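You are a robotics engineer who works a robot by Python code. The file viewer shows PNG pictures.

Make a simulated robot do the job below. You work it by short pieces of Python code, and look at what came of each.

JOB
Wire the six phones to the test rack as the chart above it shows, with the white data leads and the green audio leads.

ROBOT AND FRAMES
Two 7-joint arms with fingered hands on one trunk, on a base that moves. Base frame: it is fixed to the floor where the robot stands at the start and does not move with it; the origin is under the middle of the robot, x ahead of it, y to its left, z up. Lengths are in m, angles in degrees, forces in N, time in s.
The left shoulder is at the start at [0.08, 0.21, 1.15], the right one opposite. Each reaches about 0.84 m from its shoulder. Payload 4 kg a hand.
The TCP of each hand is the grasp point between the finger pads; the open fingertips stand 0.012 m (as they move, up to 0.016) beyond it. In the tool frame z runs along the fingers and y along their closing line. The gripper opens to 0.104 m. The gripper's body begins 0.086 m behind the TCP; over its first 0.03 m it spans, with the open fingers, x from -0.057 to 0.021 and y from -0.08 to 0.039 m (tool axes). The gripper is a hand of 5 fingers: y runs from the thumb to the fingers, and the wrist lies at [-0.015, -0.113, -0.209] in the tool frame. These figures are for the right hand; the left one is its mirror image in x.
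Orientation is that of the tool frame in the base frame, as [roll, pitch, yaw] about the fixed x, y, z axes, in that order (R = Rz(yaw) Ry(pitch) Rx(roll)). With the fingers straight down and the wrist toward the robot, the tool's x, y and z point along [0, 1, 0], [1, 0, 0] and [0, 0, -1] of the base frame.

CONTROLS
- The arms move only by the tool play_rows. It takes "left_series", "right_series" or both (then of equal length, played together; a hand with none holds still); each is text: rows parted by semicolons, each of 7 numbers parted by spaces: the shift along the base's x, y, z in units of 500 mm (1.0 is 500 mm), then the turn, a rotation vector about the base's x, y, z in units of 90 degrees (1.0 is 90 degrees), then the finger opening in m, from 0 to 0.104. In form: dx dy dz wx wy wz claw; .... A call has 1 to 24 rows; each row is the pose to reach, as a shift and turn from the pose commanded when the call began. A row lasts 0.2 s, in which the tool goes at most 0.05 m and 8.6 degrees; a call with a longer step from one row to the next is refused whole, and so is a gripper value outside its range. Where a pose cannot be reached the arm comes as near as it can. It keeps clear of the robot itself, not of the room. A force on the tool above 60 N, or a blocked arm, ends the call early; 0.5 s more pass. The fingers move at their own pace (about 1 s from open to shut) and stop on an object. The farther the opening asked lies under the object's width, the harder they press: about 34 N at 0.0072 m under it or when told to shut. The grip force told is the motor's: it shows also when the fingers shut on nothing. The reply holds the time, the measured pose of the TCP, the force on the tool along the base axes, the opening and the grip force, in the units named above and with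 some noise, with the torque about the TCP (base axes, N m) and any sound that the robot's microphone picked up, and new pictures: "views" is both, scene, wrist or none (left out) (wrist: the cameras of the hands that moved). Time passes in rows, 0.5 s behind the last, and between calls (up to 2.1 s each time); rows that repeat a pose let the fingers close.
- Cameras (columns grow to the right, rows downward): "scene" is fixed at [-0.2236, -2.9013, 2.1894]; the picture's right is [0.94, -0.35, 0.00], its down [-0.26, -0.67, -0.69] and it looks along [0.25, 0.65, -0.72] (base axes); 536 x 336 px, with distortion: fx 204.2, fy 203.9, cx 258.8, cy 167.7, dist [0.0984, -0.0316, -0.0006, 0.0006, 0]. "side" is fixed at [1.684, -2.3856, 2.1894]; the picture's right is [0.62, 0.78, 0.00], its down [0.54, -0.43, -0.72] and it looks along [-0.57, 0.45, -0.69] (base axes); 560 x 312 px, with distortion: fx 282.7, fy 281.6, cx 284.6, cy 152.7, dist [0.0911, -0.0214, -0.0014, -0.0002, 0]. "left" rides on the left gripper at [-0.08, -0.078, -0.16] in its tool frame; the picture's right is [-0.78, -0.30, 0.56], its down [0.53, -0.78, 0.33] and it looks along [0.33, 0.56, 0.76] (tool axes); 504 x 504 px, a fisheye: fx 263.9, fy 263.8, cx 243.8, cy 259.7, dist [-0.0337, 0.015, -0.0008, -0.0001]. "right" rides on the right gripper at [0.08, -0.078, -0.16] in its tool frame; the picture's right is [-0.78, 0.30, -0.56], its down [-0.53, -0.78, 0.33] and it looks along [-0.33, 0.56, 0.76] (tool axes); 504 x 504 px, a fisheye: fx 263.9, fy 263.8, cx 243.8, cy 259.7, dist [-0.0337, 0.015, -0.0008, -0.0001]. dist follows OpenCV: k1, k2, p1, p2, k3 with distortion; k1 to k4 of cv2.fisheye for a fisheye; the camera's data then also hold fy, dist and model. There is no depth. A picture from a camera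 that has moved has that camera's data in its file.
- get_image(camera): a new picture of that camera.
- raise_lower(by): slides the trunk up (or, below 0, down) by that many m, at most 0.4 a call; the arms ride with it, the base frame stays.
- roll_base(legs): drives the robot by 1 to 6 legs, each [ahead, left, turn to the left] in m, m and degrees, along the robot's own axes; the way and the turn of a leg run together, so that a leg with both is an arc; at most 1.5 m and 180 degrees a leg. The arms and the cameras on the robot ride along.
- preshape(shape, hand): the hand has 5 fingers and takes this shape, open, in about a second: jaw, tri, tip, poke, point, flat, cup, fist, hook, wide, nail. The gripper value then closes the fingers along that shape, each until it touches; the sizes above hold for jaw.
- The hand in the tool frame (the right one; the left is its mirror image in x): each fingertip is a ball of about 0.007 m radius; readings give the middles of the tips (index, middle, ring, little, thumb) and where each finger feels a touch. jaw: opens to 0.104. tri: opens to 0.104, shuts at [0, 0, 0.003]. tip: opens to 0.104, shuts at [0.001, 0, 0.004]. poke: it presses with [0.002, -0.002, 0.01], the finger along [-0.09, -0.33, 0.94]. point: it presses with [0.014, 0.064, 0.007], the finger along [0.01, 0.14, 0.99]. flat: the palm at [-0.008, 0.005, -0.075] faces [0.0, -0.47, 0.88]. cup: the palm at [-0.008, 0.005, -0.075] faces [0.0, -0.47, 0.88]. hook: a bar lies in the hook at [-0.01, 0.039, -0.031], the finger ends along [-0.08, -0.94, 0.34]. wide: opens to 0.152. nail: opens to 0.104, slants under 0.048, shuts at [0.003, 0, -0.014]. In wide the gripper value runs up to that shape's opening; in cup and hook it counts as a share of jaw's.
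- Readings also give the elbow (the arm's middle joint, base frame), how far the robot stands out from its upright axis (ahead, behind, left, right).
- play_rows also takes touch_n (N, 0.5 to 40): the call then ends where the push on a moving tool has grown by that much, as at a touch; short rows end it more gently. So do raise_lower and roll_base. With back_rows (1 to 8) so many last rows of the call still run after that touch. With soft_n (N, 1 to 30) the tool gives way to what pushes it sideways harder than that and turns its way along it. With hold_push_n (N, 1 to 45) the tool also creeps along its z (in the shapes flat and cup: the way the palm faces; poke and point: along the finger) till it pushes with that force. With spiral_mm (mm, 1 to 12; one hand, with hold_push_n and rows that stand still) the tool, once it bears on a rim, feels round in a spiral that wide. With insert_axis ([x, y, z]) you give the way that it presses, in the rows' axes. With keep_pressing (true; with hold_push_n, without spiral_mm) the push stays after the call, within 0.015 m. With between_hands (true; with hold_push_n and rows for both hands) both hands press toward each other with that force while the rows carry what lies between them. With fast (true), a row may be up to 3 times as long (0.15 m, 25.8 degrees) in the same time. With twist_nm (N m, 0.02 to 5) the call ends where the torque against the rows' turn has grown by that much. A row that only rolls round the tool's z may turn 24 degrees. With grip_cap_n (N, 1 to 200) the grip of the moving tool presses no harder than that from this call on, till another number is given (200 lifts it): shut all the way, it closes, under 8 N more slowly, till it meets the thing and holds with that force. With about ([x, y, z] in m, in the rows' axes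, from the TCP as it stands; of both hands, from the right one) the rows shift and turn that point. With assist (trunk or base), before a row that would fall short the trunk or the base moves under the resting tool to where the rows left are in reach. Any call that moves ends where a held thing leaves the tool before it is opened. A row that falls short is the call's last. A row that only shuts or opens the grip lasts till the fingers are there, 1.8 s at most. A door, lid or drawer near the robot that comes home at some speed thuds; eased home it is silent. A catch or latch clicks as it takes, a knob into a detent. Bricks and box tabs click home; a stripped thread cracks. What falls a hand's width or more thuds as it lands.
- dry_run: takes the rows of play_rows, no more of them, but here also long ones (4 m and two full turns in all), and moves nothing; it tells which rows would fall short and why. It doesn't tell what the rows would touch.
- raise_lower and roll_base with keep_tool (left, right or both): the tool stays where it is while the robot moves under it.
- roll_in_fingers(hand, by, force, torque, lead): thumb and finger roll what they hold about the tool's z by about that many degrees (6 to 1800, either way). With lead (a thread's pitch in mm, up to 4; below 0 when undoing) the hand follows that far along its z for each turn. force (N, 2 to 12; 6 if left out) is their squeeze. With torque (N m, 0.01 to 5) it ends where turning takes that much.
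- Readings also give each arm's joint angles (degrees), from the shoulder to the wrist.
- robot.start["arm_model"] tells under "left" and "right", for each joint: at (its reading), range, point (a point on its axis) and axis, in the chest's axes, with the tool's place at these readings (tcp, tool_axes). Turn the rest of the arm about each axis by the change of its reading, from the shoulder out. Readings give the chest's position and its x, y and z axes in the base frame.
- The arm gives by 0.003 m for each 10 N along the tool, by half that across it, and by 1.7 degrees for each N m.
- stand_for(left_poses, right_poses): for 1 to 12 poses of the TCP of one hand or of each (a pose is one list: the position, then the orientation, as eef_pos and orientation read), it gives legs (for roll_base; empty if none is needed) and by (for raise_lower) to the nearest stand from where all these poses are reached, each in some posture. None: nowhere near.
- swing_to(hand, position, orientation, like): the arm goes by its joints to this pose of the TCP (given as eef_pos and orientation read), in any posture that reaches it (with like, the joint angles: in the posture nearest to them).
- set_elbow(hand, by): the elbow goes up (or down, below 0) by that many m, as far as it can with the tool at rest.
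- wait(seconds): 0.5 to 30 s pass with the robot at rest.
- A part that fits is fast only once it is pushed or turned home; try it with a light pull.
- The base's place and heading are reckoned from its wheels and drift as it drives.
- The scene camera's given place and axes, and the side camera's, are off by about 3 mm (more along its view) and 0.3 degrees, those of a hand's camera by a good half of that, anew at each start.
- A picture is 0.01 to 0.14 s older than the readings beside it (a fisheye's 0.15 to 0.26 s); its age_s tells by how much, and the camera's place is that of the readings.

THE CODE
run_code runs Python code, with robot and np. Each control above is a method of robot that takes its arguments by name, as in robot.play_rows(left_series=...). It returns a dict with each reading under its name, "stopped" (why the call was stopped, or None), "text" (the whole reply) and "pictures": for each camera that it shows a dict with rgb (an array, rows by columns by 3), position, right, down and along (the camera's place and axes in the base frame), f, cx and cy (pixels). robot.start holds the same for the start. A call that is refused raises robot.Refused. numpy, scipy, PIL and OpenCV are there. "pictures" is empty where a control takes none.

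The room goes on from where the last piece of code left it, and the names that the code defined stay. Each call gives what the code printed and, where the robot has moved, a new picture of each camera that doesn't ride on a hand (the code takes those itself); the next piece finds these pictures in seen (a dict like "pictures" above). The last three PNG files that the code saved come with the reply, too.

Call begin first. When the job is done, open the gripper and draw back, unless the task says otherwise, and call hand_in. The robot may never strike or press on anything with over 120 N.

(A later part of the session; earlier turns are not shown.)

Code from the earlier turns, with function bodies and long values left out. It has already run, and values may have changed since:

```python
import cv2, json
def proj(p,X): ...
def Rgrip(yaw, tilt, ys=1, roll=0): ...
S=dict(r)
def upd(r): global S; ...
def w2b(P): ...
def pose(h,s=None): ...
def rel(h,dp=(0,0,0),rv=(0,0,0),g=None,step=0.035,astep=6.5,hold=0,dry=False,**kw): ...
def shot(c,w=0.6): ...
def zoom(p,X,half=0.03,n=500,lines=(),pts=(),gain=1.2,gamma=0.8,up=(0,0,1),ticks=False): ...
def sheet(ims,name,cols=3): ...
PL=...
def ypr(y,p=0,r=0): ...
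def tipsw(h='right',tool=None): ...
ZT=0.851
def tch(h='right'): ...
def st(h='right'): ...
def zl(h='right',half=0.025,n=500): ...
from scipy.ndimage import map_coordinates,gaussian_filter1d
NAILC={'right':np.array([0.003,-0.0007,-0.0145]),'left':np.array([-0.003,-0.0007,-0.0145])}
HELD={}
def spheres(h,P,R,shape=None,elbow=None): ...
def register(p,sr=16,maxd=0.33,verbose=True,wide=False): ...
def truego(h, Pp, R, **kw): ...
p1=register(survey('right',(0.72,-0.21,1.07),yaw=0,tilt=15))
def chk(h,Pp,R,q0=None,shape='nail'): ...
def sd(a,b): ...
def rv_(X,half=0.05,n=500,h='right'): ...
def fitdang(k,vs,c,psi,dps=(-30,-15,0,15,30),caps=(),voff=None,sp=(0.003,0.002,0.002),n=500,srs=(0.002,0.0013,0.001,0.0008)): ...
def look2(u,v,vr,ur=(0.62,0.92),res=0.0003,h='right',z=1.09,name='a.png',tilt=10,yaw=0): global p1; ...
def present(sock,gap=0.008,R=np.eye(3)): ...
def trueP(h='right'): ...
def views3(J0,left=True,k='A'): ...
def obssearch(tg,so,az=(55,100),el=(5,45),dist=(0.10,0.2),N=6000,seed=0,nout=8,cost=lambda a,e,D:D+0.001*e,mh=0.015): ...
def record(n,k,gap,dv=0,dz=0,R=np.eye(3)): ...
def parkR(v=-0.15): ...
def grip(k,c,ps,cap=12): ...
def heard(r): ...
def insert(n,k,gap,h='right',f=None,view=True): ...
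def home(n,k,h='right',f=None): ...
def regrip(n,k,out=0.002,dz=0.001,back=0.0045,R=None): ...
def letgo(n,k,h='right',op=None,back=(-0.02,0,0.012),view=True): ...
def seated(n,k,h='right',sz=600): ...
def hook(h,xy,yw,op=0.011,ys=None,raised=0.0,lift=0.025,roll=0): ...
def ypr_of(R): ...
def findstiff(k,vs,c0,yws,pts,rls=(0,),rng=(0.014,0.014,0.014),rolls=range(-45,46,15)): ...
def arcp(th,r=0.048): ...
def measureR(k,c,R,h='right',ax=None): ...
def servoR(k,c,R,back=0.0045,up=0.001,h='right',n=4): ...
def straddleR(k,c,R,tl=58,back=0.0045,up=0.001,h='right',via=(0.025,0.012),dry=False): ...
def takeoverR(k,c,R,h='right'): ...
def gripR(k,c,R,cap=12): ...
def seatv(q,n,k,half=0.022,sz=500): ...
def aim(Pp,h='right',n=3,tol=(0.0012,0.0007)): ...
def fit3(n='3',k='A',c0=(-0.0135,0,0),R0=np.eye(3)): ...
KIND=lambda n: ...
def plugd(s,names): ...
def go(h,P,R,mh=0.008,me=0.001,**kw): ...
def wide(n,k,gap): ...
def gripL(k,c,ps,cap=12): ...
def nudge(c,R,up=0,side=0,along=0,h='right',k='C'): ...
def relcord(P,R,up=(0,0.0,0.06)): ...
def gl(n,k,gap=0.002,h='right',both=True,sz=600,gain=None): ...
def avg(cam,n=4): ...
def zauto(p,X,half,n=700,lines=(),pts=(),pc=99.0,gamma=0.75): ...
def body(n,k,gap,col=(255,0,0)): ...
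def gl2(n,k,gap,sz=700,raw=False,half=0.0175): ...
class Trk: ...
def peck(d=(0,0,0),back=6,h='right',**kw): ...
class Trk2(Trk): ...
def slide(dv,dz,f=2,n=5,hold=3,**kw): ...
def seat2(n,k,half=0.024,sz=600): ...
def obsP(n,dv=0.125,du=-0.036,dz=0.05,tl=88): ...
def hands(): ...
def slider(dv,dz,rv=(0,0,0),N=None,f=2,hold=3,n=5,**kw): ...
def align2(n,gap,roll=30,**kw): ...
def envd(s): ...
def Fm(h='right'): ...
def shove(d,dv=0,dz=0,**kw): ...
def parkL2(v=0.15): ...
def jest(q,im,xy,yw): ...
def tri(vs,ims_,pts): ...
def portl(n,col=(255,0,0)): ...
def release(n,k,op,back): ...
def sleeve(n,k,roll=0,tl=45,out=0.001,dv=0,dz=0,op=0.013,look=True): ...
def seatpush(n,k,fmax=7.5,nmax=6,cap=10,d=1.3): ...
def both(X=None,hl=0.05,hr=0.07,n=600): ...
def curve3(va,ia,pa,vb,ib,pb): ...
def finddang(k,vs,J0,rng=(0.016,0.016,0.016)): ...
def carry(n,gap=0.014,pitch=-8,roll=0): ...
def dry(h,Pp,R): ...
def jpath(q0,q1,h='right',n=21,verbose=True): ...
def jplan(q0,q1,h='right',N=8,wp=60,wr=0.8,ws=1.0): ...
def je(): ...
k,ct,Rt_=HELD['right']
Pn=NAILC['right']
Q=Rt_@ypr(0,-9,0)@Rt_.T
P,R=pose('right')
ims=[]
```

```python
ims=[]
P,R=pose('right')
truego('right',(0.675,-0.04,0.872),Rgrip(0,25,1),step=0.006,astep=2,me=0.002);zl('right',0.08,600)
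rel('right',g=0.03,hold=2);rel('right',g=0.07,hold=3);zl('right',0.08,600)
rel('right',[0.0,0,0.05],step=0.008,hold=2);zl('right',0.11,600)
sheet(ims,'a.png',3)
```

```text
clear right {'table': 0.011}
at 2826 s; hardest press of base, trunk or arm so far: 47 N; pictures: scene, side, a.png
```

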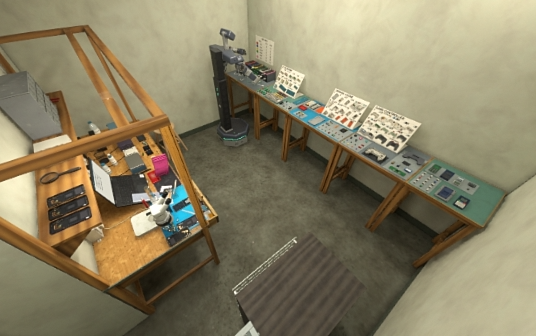

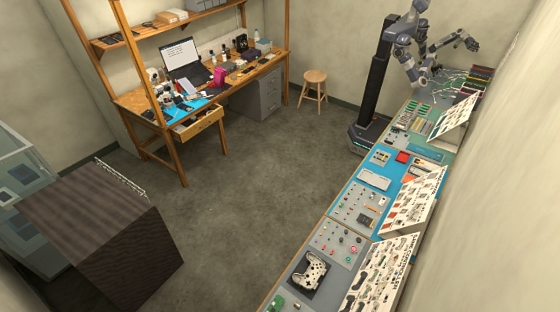

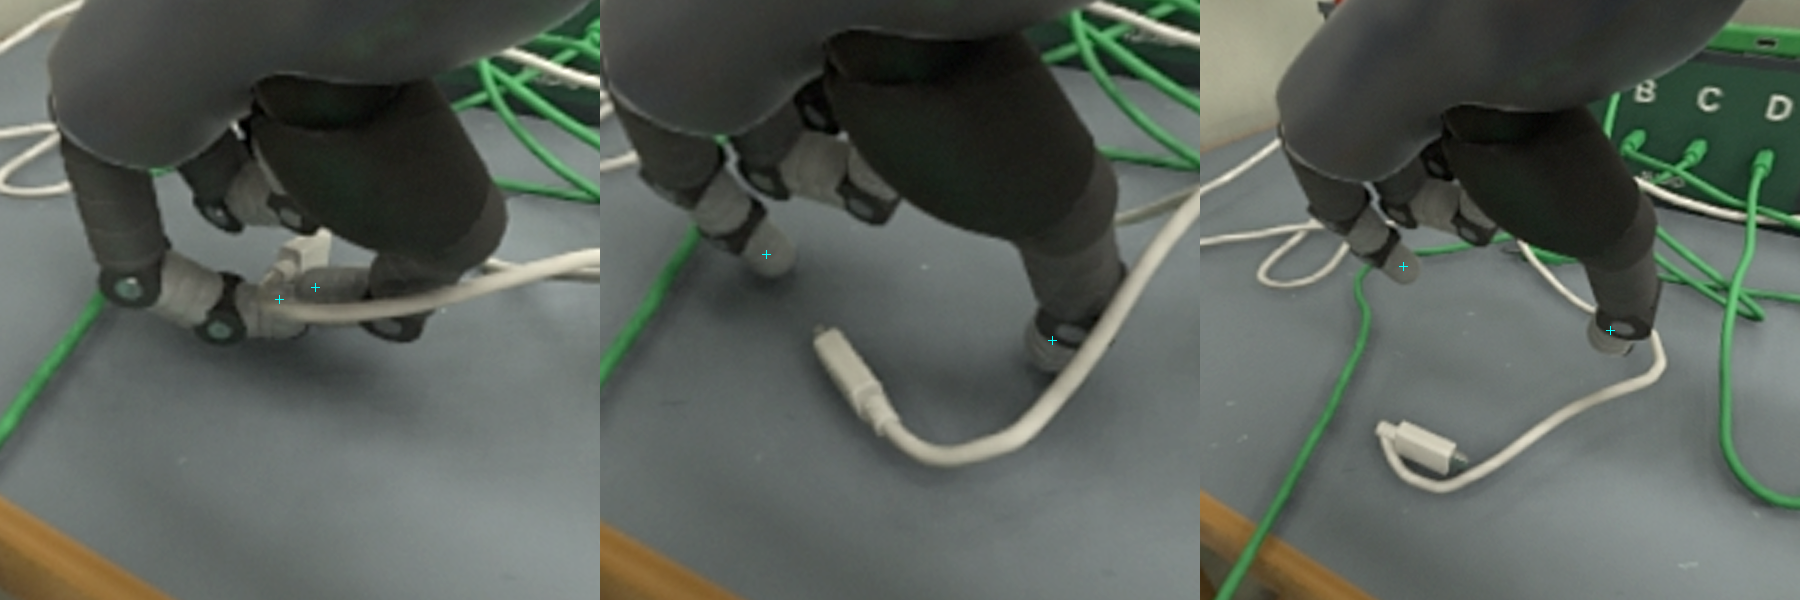

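```python
ims=[]
rel('right',[0,0,0.05],g=0.03)
look2(0.64,-0.09,(-0.22,0.12),ur=(0.58,0.92),res=0.00028,z=1.13,name='a.png')
```

```text
register: too few 0 0
at 2828 s; hardest press of base, trunk or arm so far: 47 N; pictures: scene, side, a.png
```

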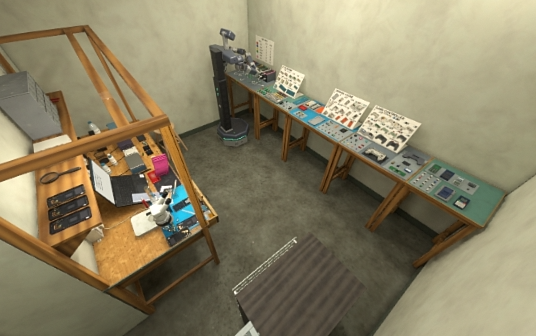

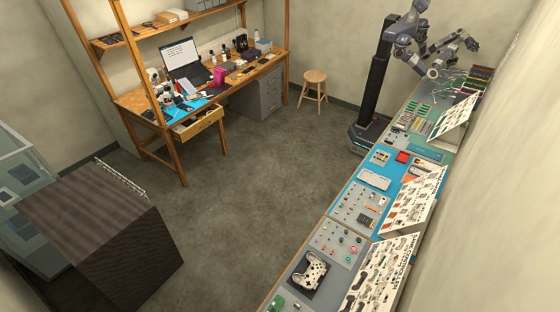

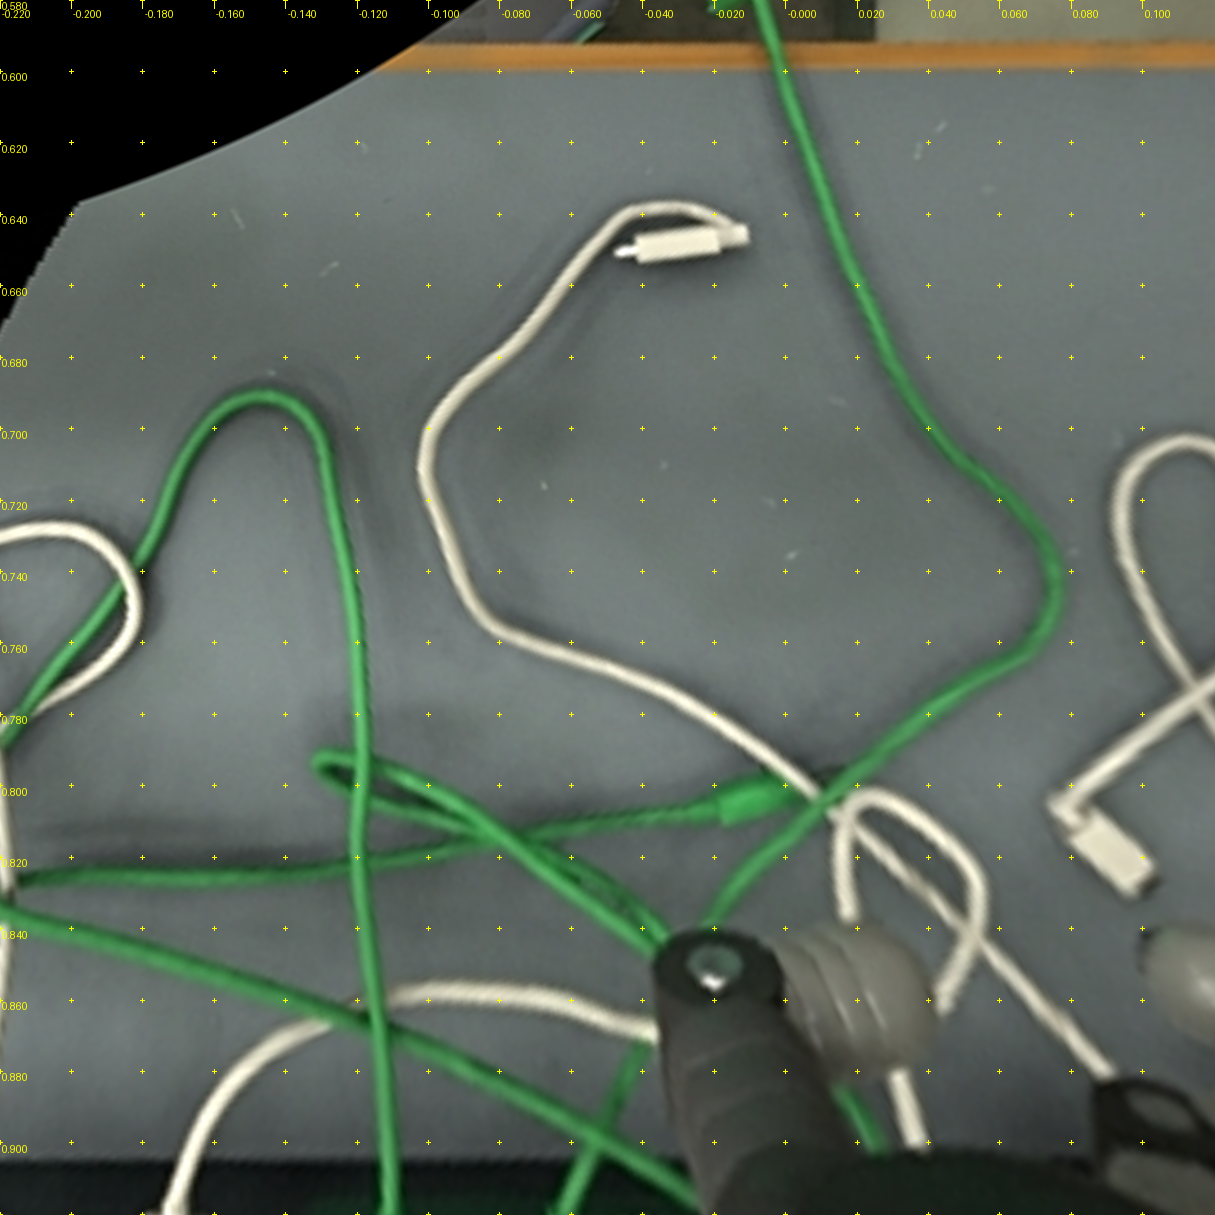

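```python
ims=[]
pA=p1
truego('right',(0.76,-0.16,0.95),Rgrip(20,20,1),hold=1);pB=register(shot('right'),verbose=False);print(pB['ok'],pA['position'],pB['position'])
def lineh(pA,pB,xys,k='C',zs=np.arange(0,0.05,0.0005)):
    # xys: apparent table points of a cord in view A; find heights where view B shows the cord too
    o=np.array(pA['position']);g=pB['rgb'].astype(np.float32);ch=g.mean(2) if k=='C' else g[...,1]-(g[...,0]+g[...,2])/2;out=[]
    for xy in xys:
        X=np.array([xy[0],xy[1],ZT+0.003]);Y=o+(X-o)*((ZT+zs-o[2])/(X[2]-o[2]))[:,None];uv=proj(pB,Y).astype(np.float32)
        I=cv2.remap(ch,uv[None,:,0],uv[None,:,1],cv2.INTER_LINEAR)[0];i=gaussian_filter1d(I,2).argmax();out.append(Y[i]);print(xy,Y[i].round(4),'h mm',round((Y[i,2]-ZT)*1e3,1),round(I[i]))
    return np.array(out)
CV=lineh(pA,pB,[(0.650,-0.055),(0.665,-0.066),(0.677,-0.077),(0.686,-0.089),(0.70,-0.0995),(0.72,-0.099),(0.74,-0.092)])
ims.append(zoom(pB,(0.68,-0.07,0.86),0.07,800,pts=CV));sheet(ims,'a.png')
```

```text
True [ 0.6432 -0.0927  1.1291] [ 0.6711 -0.2779  1.0638]
(0.65, -0.055) [ 0.6494 -0.0585  0.8795] h mm 28.5 220
(0.665, -0.066) [ 0.6637 -0.0676  0.87  ] h mm 19.0 185
(0.677, -0.077) [ 0.6739 -0.0785  0.8795] h mm 28.5 204
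(0.686, -0.089) [ 0.681  -0.0894  0.886 ] h mm 35.0 219
(0.7, -0.0995) [ 0.6933 -0.0987  0.8865] h mm 35.5 224
(0.72, -0.099) [ 0.7118 -0.0983  0.8835] h mm 32.5 177
(0.74, -0.092) [ 0.7324 -0.0921  0.8755] h mm 24.5 181
at 2831 s; hardest press of base, trunk or arm so far: 47 N; pictures: scene, side, a.png
```

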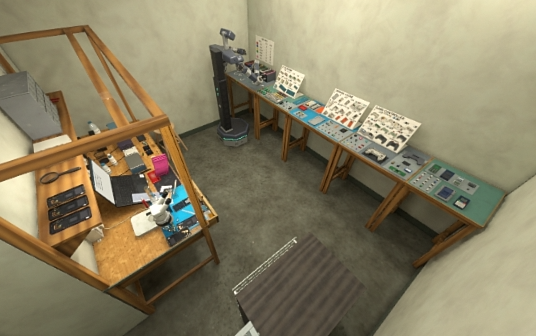

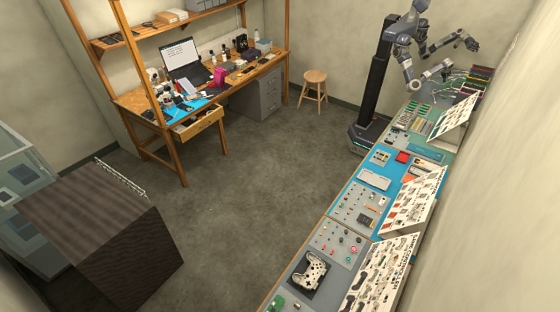

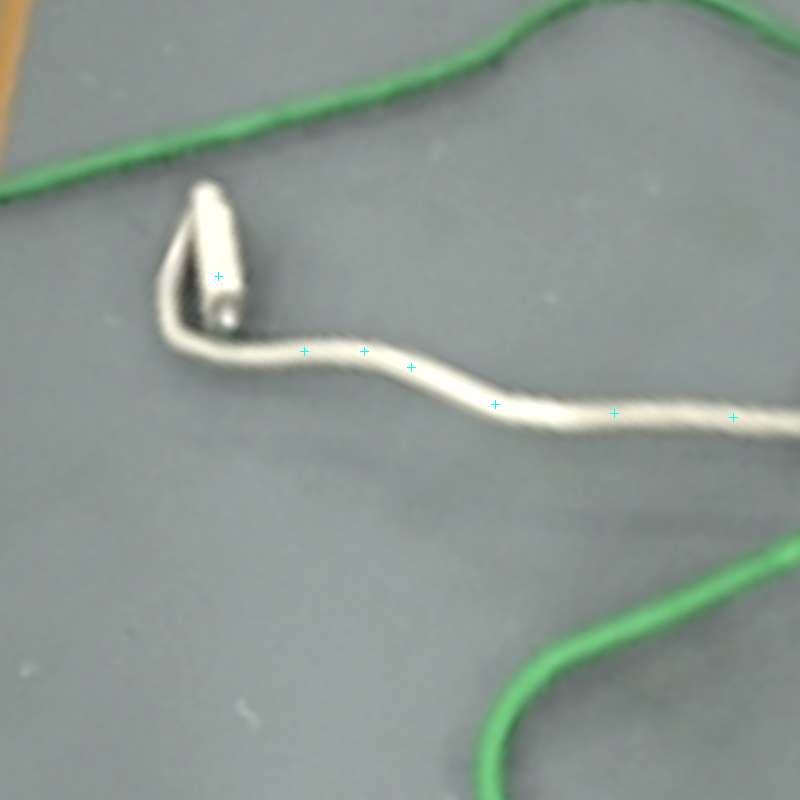

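```python
ims=[]
truego('right',(0.79,-0.23,0.96),Rgrip(20,20,1))
Pk=np.array([0.674,-0.0785,0.880]);Rk=Rgrip(-50,0,-1)
truego('left',[0.76,0.0,1.03],Rgrip(-20,35,-1),g=0.02)
truego('left',Pk+[0,0,0.05],Rk,hold=1);print(w2b(S['left_elbow']))
truego('left',Pk+[0,0,0.002],Rk,step=0.008,hold=2);st('left')
q=shot('left');p=register(shot('right'),verbose=False);print(p['ok'])
ims.append(zoom(q,Pk,0.03,600,pts=tipsw('left')));ims.append(zoom(p,Pk,0.04,600,pts=CV[1:5]))
sheet(ims,'a.png')
```

```text
elbow -> [0.53 0.15 0.96]
  elbow -> [0.53 0.17 0.97]
[0.5839 0.1946 1.0297]
  elbow -> [0.57 0.17 0.99]
  p [ 0.6765 -0.083   0.8675] F [-0.3 -0.2  0.2] w 0.0195 gf 0.2 tips [-0.0028, 0.017, -0.0131] [-0.0034, -0.0169, -0.0157] touch None
False
at 2847 s; hardest press of base, trunk or arm so far: 47 N; pictures: scene, side, a.png
```

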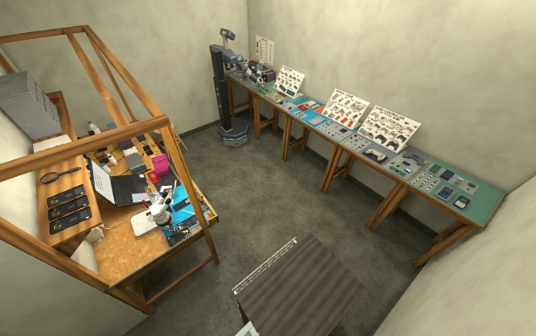

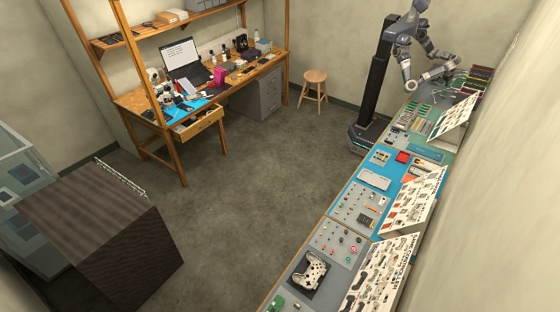

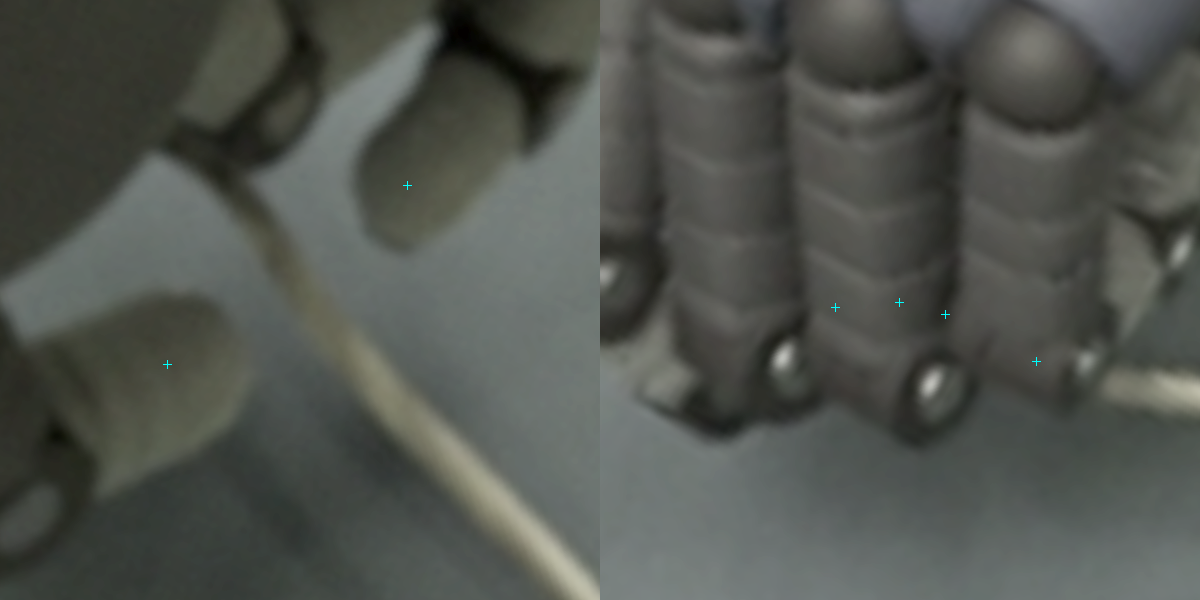

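```python
ims=[]
rel('left',g=0,hold=4,grip_cap_n=6);st('left');zl('left',0.04,600)
rel('left',[0,0,0.025],step=0.006,hold=2);st('left');zl('left',0.04,600);zl('left',0.10,600)
sheet(ims,'a.png')
```

```text
p [ 0.6766 -0.083   0.8676] F [-0. -0. -0.] w 0.0 gf 6.1 tips [-0.0058, 0.0042, -0.013] [-0.0036, -0.0106, -0.0147] touch None
  p [ 0.6779 -0.0825  0.8931] F [-0.1 -0.2 -0.4] w 0.0 gf 5.9 tips [-0.0058, 0.0042, -0.013] [-0.0025, -0.0099, -0.0145] touch None
at 2853 s; hardest press of base, trunk or arm so far: 47 N; pictures: scene, side, a.png
```

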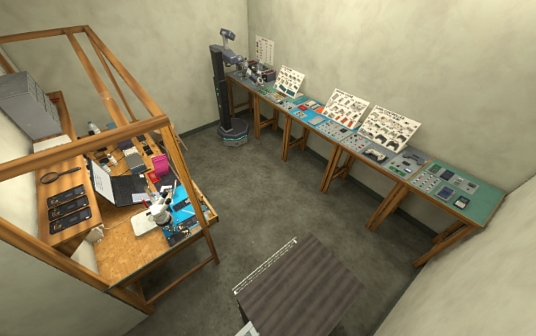

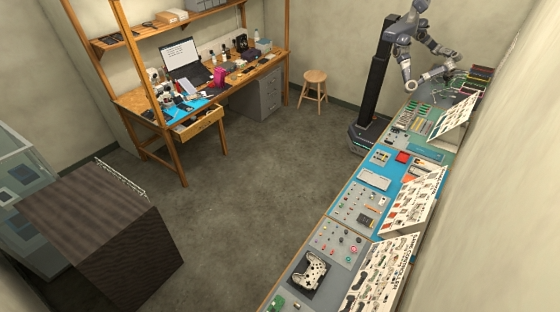

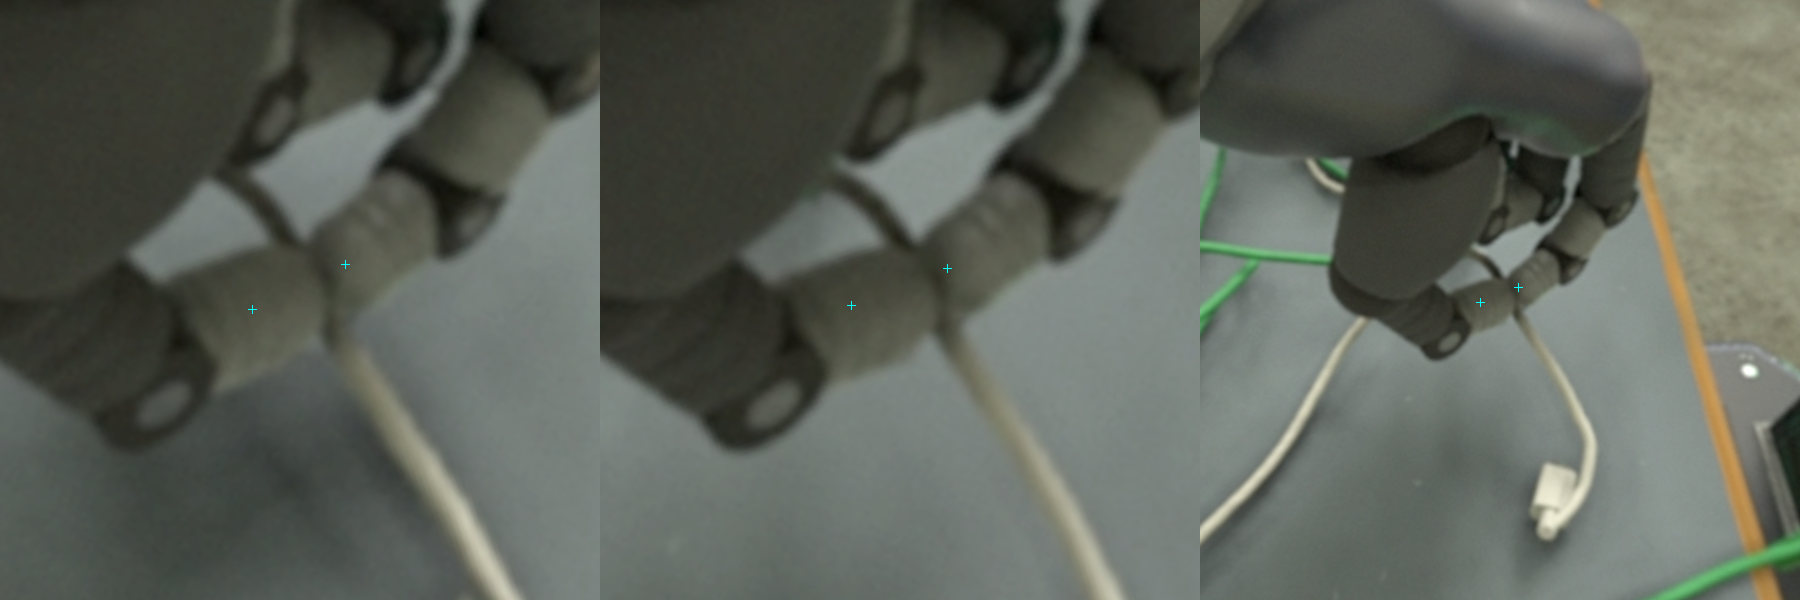

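```python
ims=[]
truego('left',[0.685,-0.07,0.975],Rgrip(-45,0,-1),step=0.01);print(w2b(S['left_elbow']))
truego('left',[0.70,-0.04,0.99],Rgrip(15,0,-1),step=0.01,astep=4);print(w2b(S['left_elbow']))
truego('left',[0.72,-0.02,0.99],Rgrip(-100,10,1),step=0.01,astep=4,hold=3);print(w2b(S['left_elbow']),S['left_joint angles']);upd(robot.wait(seconds=1.5))
q=rv_((0.71,-0.06,0.93),0.10,600);ql=rv_((0.71,-0.06,0.93),0.10,600,'left')
sheet(ims,'a.png')
```

```text
elbow -> [0.57 0.17 0.99]
  elbow -> [0.58 0.17 1.01]
[0.5901 0.1828 1.0248]
  elbow -> [0.56 0.17 1.  ]
  elbow -> [0.54 0.18 0.99]
  elbow -> [0.52 0.15 0.96]
[0.5097 0.1602 0.9599]
[0.4624 0.1346 0.9339] [62.1, 26.5, -58.2, 133.0, 35.8, -103.2, 17.7]
at 2875 s; hardest press of base, trunk or arm so far: 47 N; pictures: scene, side, a.png
```

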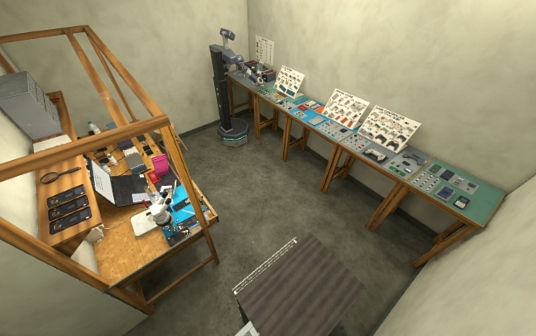

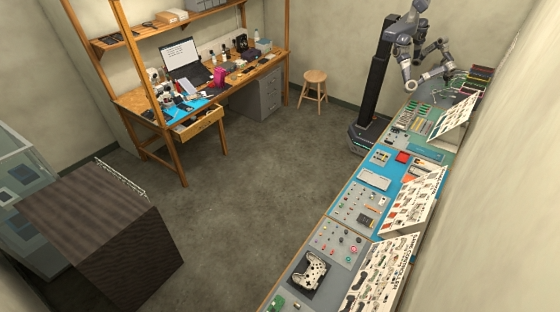

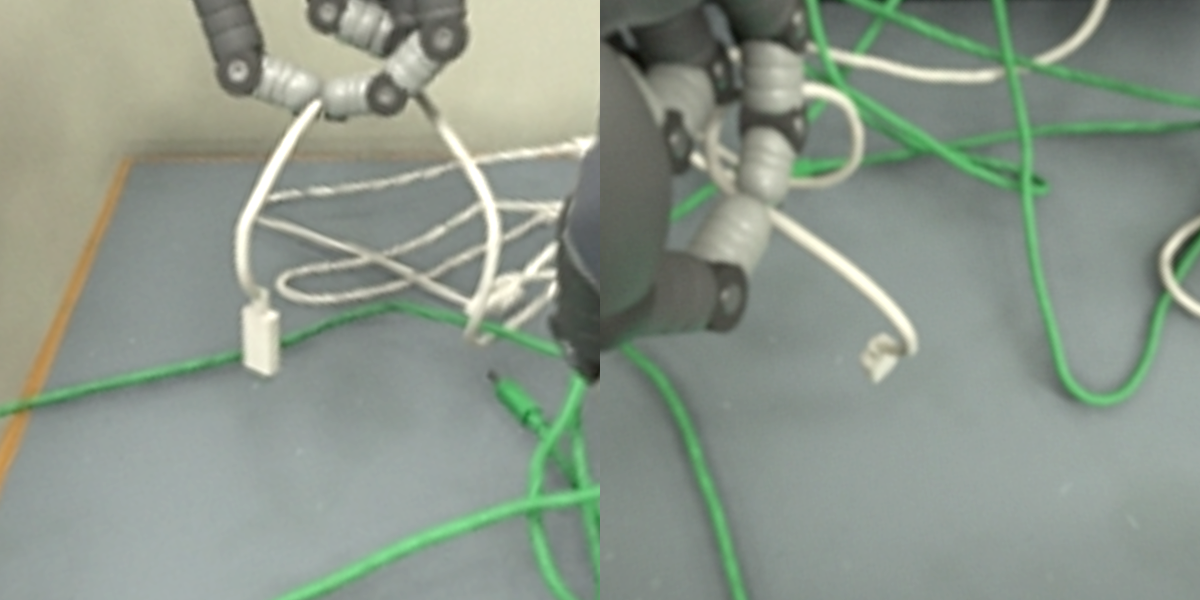

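```python
X=tri([q,ql],ims[:2],[(260,292),(890,345)] if False else [(260,292),(292,347)]);print(X)
ims=[]
vs=views3(X,left=False)
for v in vs: ims.append(zoom(v,X-[0,0,0.015],0.04,500,pts=[X]))
c,ps=finddang('C',vs,X,(0.008,0.008,0.008))
sheet(ims,'a.png',4)
```

```text
[ 0.6952 -0.0568  0.931 ]
  reg [False, False]
  search [(76.4, -120), (76.1, -135), (73.7, 30), (72.3, 15)]
  dang [ 0.6955 -0.0526  0.9128] psi -127.4 axis [-0.007  0.    -1.   ] inl 121 / 146
at 2880 s; hardest press of base, trunk or arm so far: 47 N; pictures: scene, side, a.png
```

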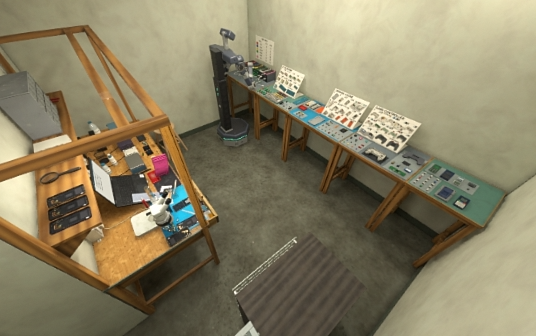

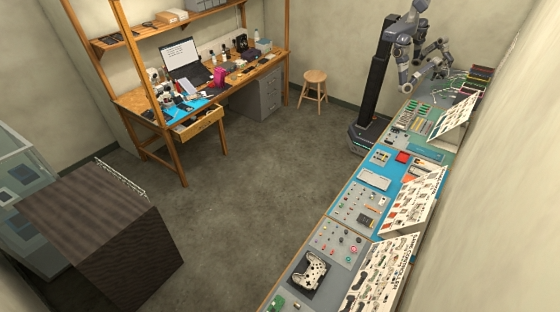

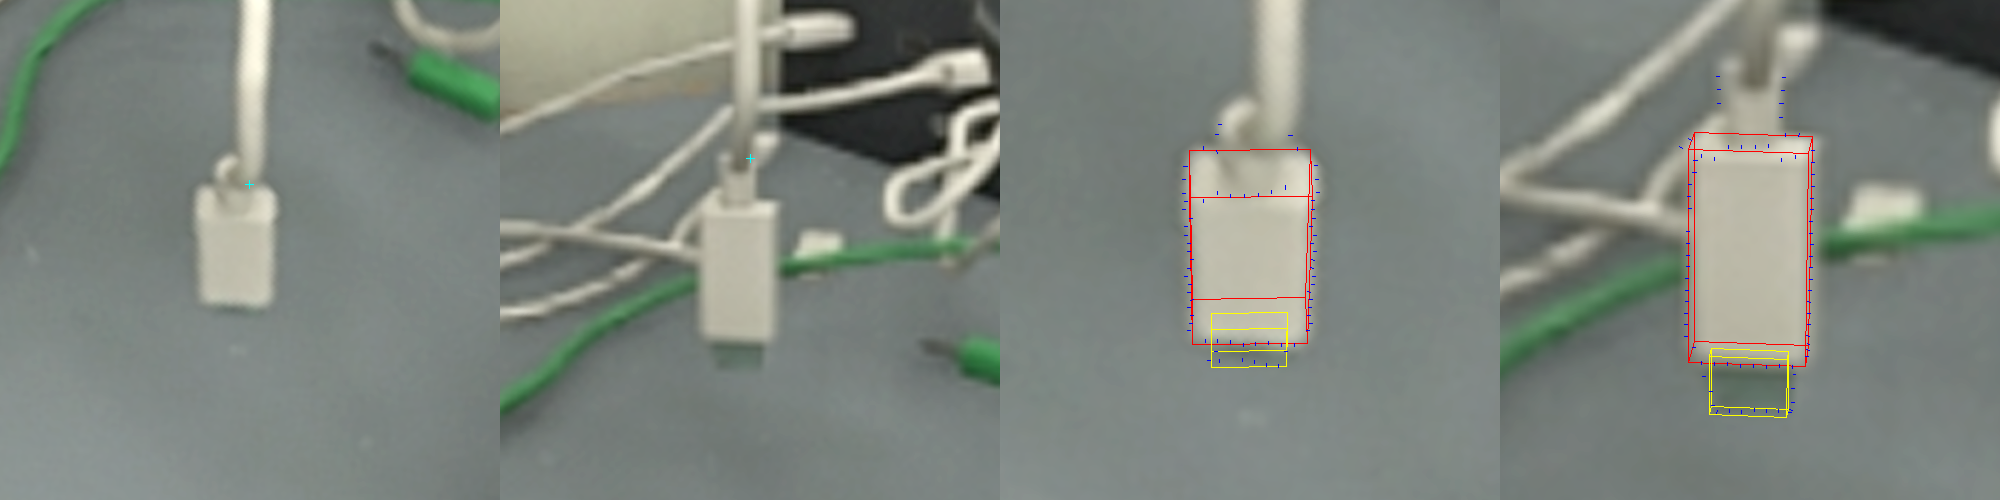

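```python
ims=[]
truego('right',(0.79,-0.24,0.97),Rgrip(10,20,1))
Rl=Rgrip(-100,10,1)
truego('left',[0.74,-0.052,0.985],Rl,step=0.008)
truego('left',[0.74,-0.052,0.945],Rl,step=0.006)
truego('left',[0.765,-0.02,0.915],Rl,step=0.006,hold=1);rv_((0.71,-0.06,0.88),0.09,500)
truego('left',[0.75,0.005,0.912],Rl,step=0.006)
truego('left',[0.685,0.02,0.912],Rl,step=0.006,hold=1);rv_((0.69,-0.04,0.88),0.09,500)
sheet(ims,'a.png',4)
```

```text
at 2893 s; hardest press of base, trunk or arm so far: 47 N; pictures: scene, side, a.png
```

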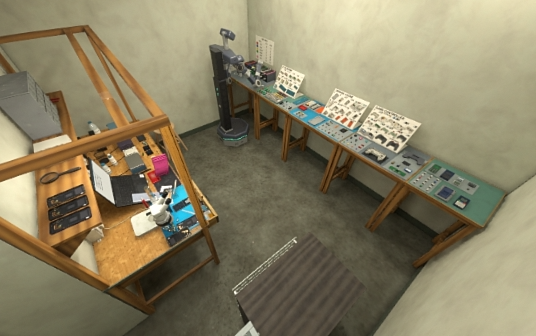

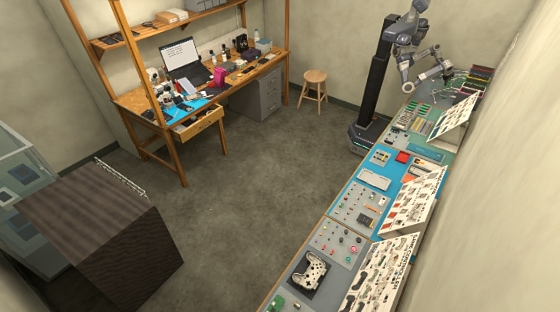

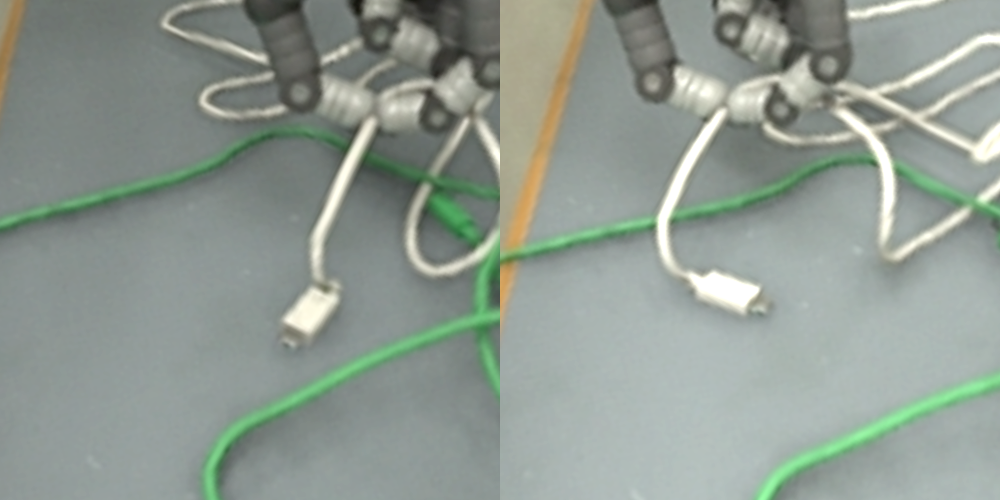

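```python
ims=[]
truego('left',[0.70,0.01,0.96],Rl,step=0.006)
truego('left',[0.72,-0.02,0.995],Rl,step=0.008,hold=3);upd(robot.wait(seconds=2))
X=np.array([0.6955,-0.0526,0.936])
vs=views3(X,left=False)
for v in vs: ims.append(zoom(v,X-[0,0,0.015],0.04,500,pts=[X]))
c,ps=finddang('C',vs,X,(0.012,0.012,0.012))
sl=spheres('left',*pose('left'),elbow=w2b(S['left_elbow']));s,q=chk('right',c+[0,0,0.0045],Rgrip(ps,-30,1));print(sd(s,sl))
sheet(ims,'a.png',4)
```

```text
goto err [ 0.0002  0.0005 -0.0044]
  reg [False, False]
  search [(63.7, -60), (63.0, -45), (59.1, -30), (56.5, -15)]
  dang [ 0.6919 -0.0476  0.9162] psi -51.8 axis [ 0.003 -0.007 -1.   ] inl 106 / 137
right e 0.0 m 44.1 [  3.  26. -52. 100.  36. -71.  28.] elb [ 0.53 -0.43  0.94] {'bits': 0.039}
0.010108064518086825
at 2905 s; hardest press of base, trunk or arm so far: 47 N; pictures: scene, side, a.png
```

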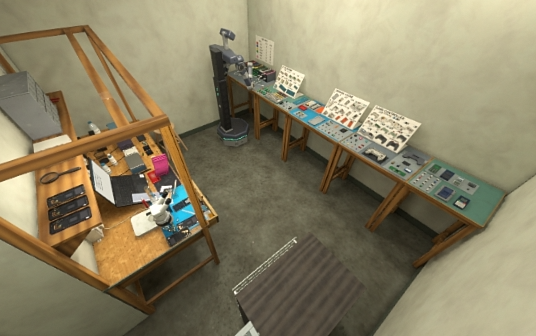

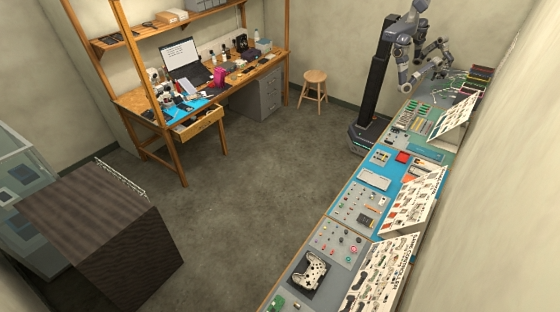

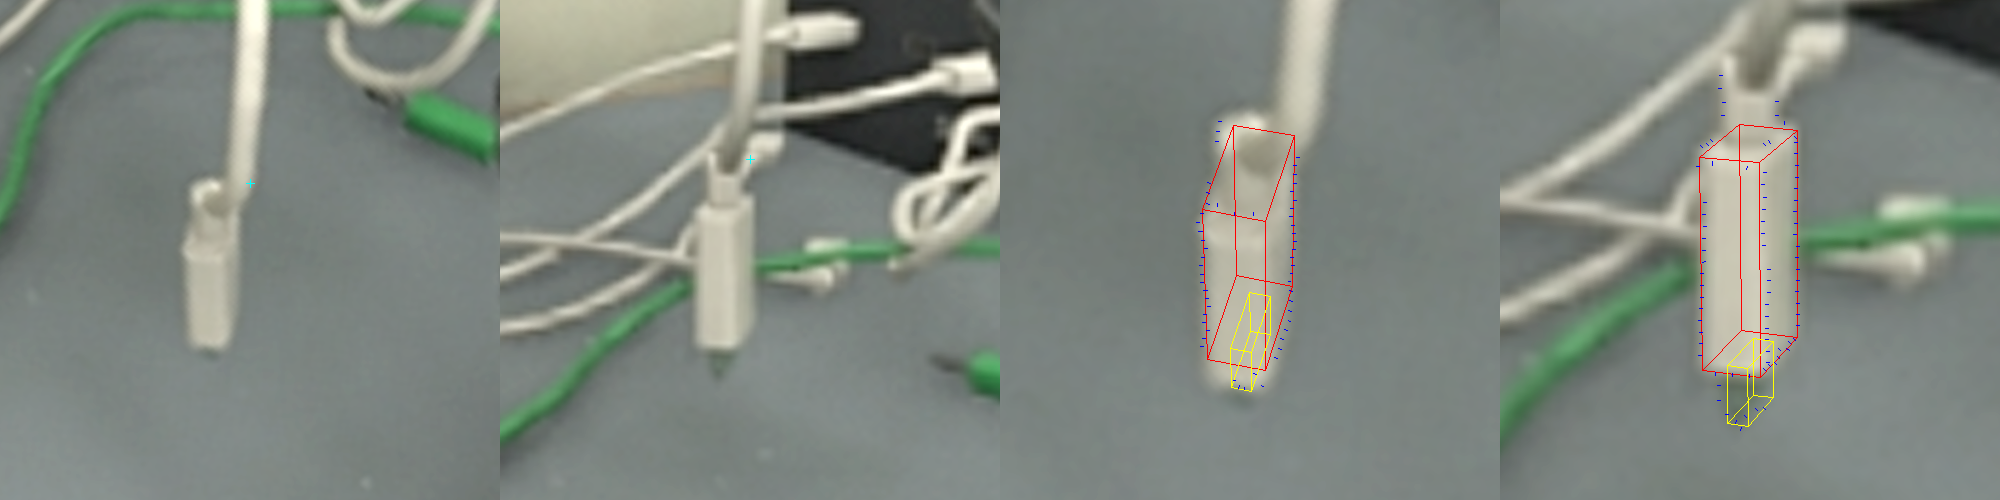

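```python
ims=[]
d=np.array(vs[1]['position'])-c;d/=np.linalg.norm(d)
c,ps=fitdang('C',vs,c+d*0.005,ps,(-8,0,8),sp=(0.003,0.003,0.003))
def straddle2(k,c,ps,tl=-30,back=0.0045):
    Rt=Rgrip(ps,tl,1);Pp=c+[0,0,back];fw=ypr(ps)[:,0];sd_=ypr(ps)[:,1];W=PL[k]['W'];R_=ypr(ps,90,0)
    truego('right',Pp+fw*0.035-sd_*0.04+[0,0,0.012],Rt,g=W+0.014,mh=0.004)
    truego('right',Pp+fw*0.028+[0,0,0.006],Rt,mh=0.003)
    truego('right',Pp+fw*0.004,Rt,step=0.008,hold=2,mh=0.0)
    rel('right',g=W+0.006,hold=1);st();print('  hands',hands());return nudge(c,R_,k=k)
p=straddle2('C',c,ps);R_=ypr(ps,90,0)
sheet([m.resize((600,600)) for m in ims],'a.png',3)
```

```text
dang [ 0.6888 -0.0515  0.9188] psi -50.3 axis [-0.002 -0.011 -1.   ] inl 130 / 146
  clear right {'hand': 0.015}
  p [ 0.6901 -0.0509  0.9104] F [-0.1 -0.  -0.1] w 0.0186 gf 0.1 tips [0.0028, 0.0158, -0.0139] [0.0029, -0.017, -0.0138] touch None
  hands 0.014
at 2911 s; hardest press of base, trunk or arm so far: 47 N; pictures: scene, side, a.png
```

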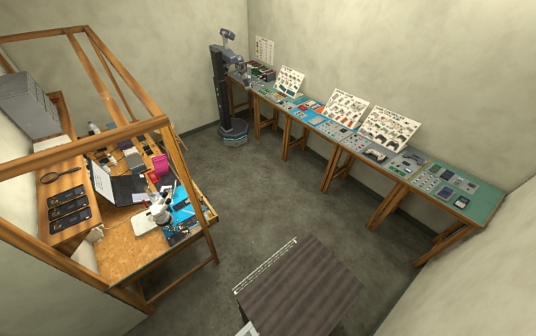

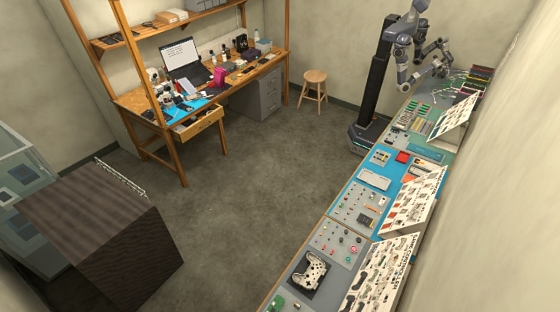

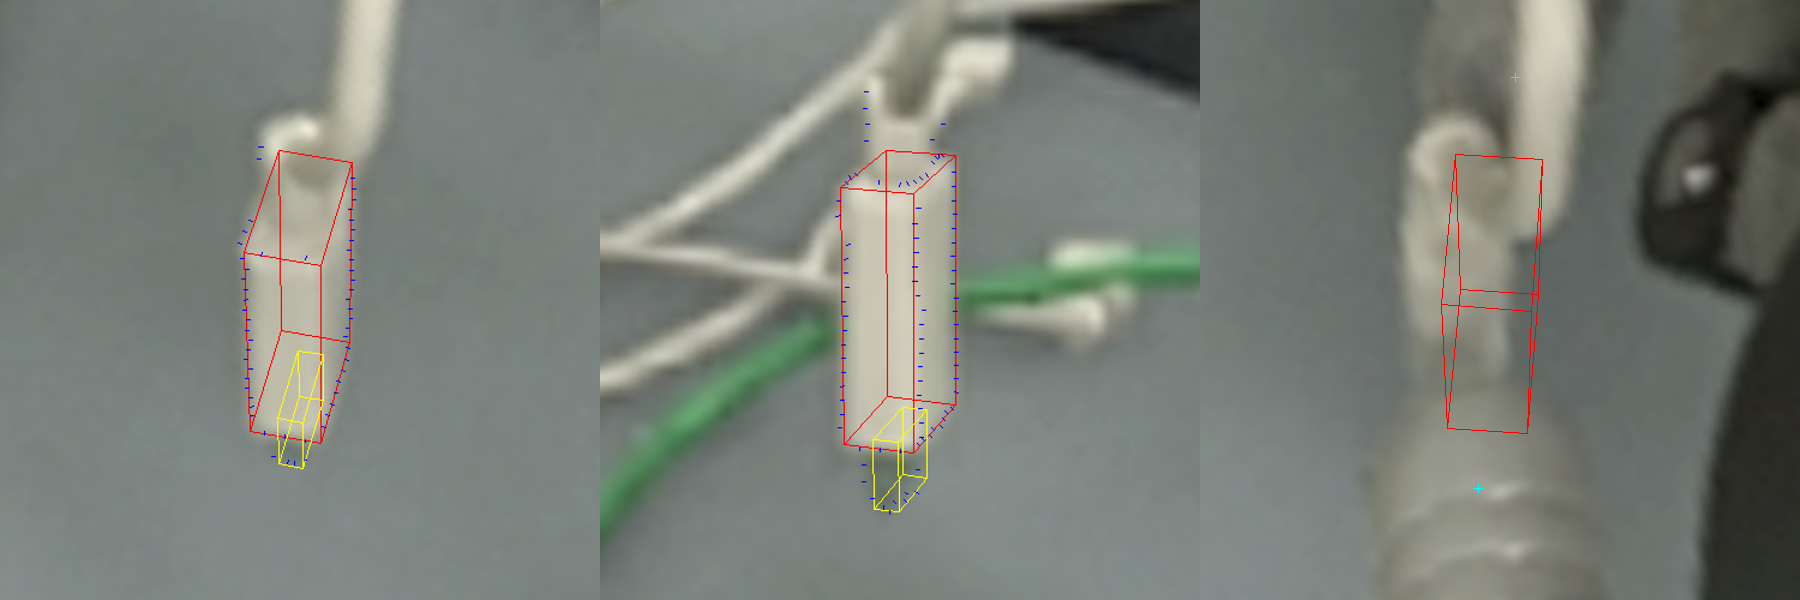

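```python
ims=[]
p=nudge(c,R_,up=-2.6);st()
sheet(ims,'a.png',3)
```

```text
p [ 0.6873 -0.0493  0.9093] F [-0.1 -0.   0.1] w 0.0187 gf 0.1 tips [0.0028, 0.0158, -0.0139] [0.0029, -0.017, -0.0138] touch None
at 2913 s; hardest press of base, trunk or arm so far: 47 N; pictures: scene, side, a.png
```

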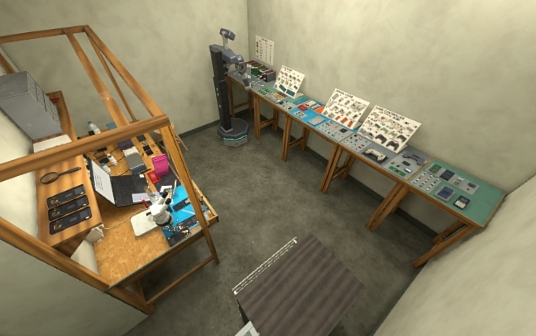

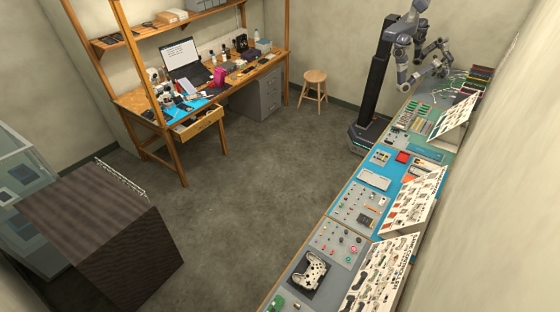

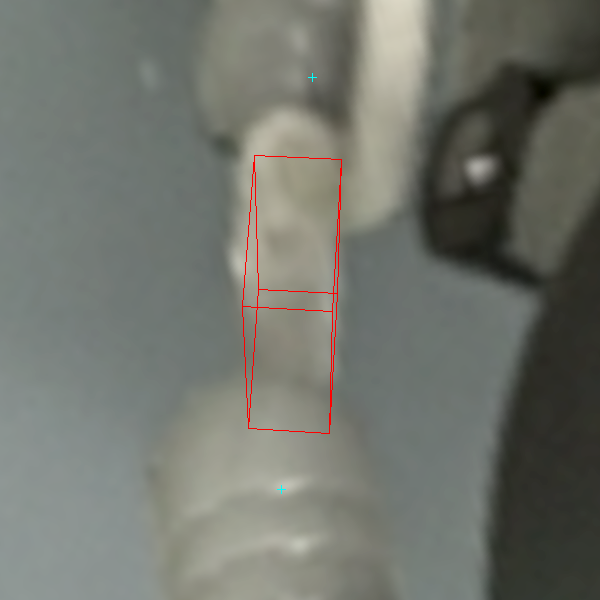

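```python
ims=[]
p=nudge(c,R_,up=-0.5,along=-1,side=1);st()
sheet(ims,'a.png',3)
```

```text
p [ 0.6872 -0.0485  0.9112] F [-0.5 -0.1 -0.3] w 0.0187 gf 0.1 tips [0.0028, 0.0158, -0.0139] [0.0029, -0.017, -0.0138] touch None
at 2914 s; hardest press of base, trunk or arm so far: 47 N; pictures: scene, side, a.png
```

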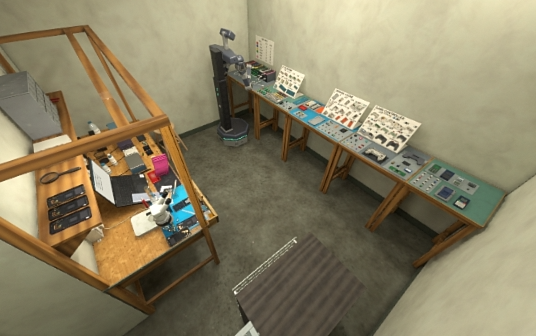

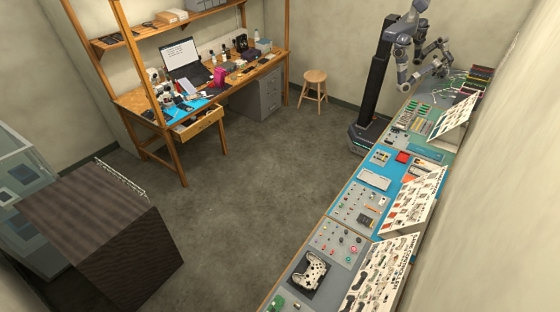

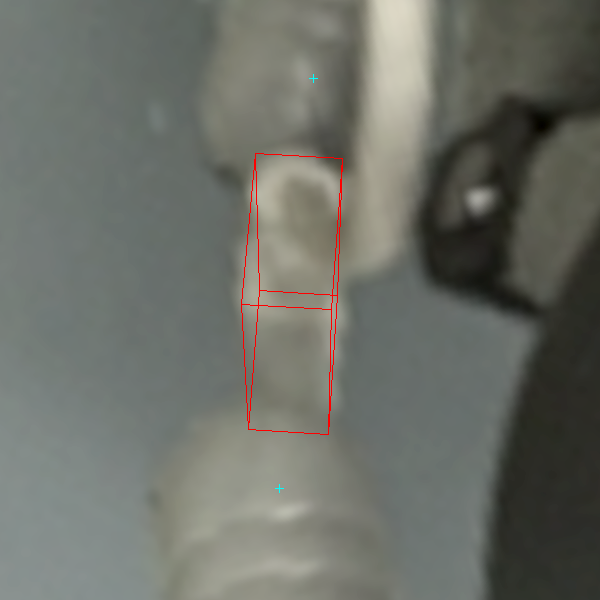

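```python
ims=[]
Pn=p['tool'][0]+p['tool'][1]@NAILC['right'];c=Pn-[0,0,0.0045]
gripL('C',c,ps,10);zl('right',0.025,600)
ok=tch('right') and tch('right')[0] and tch('right')[4] and S['right_grip_width']>0.004
if ok:
    P,R=pose('left');go('left',P+[-0.008,0.015,-0.015],R,mh=0.0,step=0.008);print(hands())
    rel('left',g=0.06,hold=3);st()
    P,R=pose('left');go('left',P+[-0.0,0.03,0.045],R,mh=0.0,step=0.008);st()
    rv_(trueP('left')+[0,-0.03,-0.04],0.10,600,h='left')
sheet(ims,'a.png',2)
```

```text
p [ 0.6872 -0.0485  0.9112] F [0.4 0.  0.2] w 0.0084 gf 4.6 tips [0.0036, 0.0097, -0.0138] [0.0035, -0.0131, -0.0159] touch [[0.003, 0.0047, -0.0143], None, None, None, [0.0014, -0.0066, -0.0141]]
  p [ 0.6872 -0.0485  0.9112] F [0.1 0.1 0.2] w 0.0078 gf 9.9 tips [0.004, 0.0095, -0.0132] [0.0025, -0.013, -0.0148] touch [[0.002, 0.0043, -0.0114], None, None, None, [0.0024, -0.007, -0.0132]]
  in tool [ 2.3 -0.6 -9.8]
0.017
  p [ 0.6872 -0.0485  0.9112] F [ 0.  -0.1  0.1] w 0.0076 gf 10.6 tips [0.0048, 0.0096, -0.0129] [0.0025, -0.013, -0.0148] touch [[0.002, 0.0055, -0.0107], None, None, None, [0.0021, -0.0077, -0.0138]]
  p [ 0.6871 -0.0482  0.9112] F [-0.7 -0.4  0. ] w 0.0076 gf 9.2 tips [0.0048, 0.0096, -0.0129] [0.0025, -0.013, -0.0148] touch [[0.0017, 0.0045, -0.0114], None, None, None, [0.0019, -0.0068, -0.0126]]
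at 2924 s; hardest press of base, trunk or arm so far: 47 N; pictures: scene, side, a.png
```

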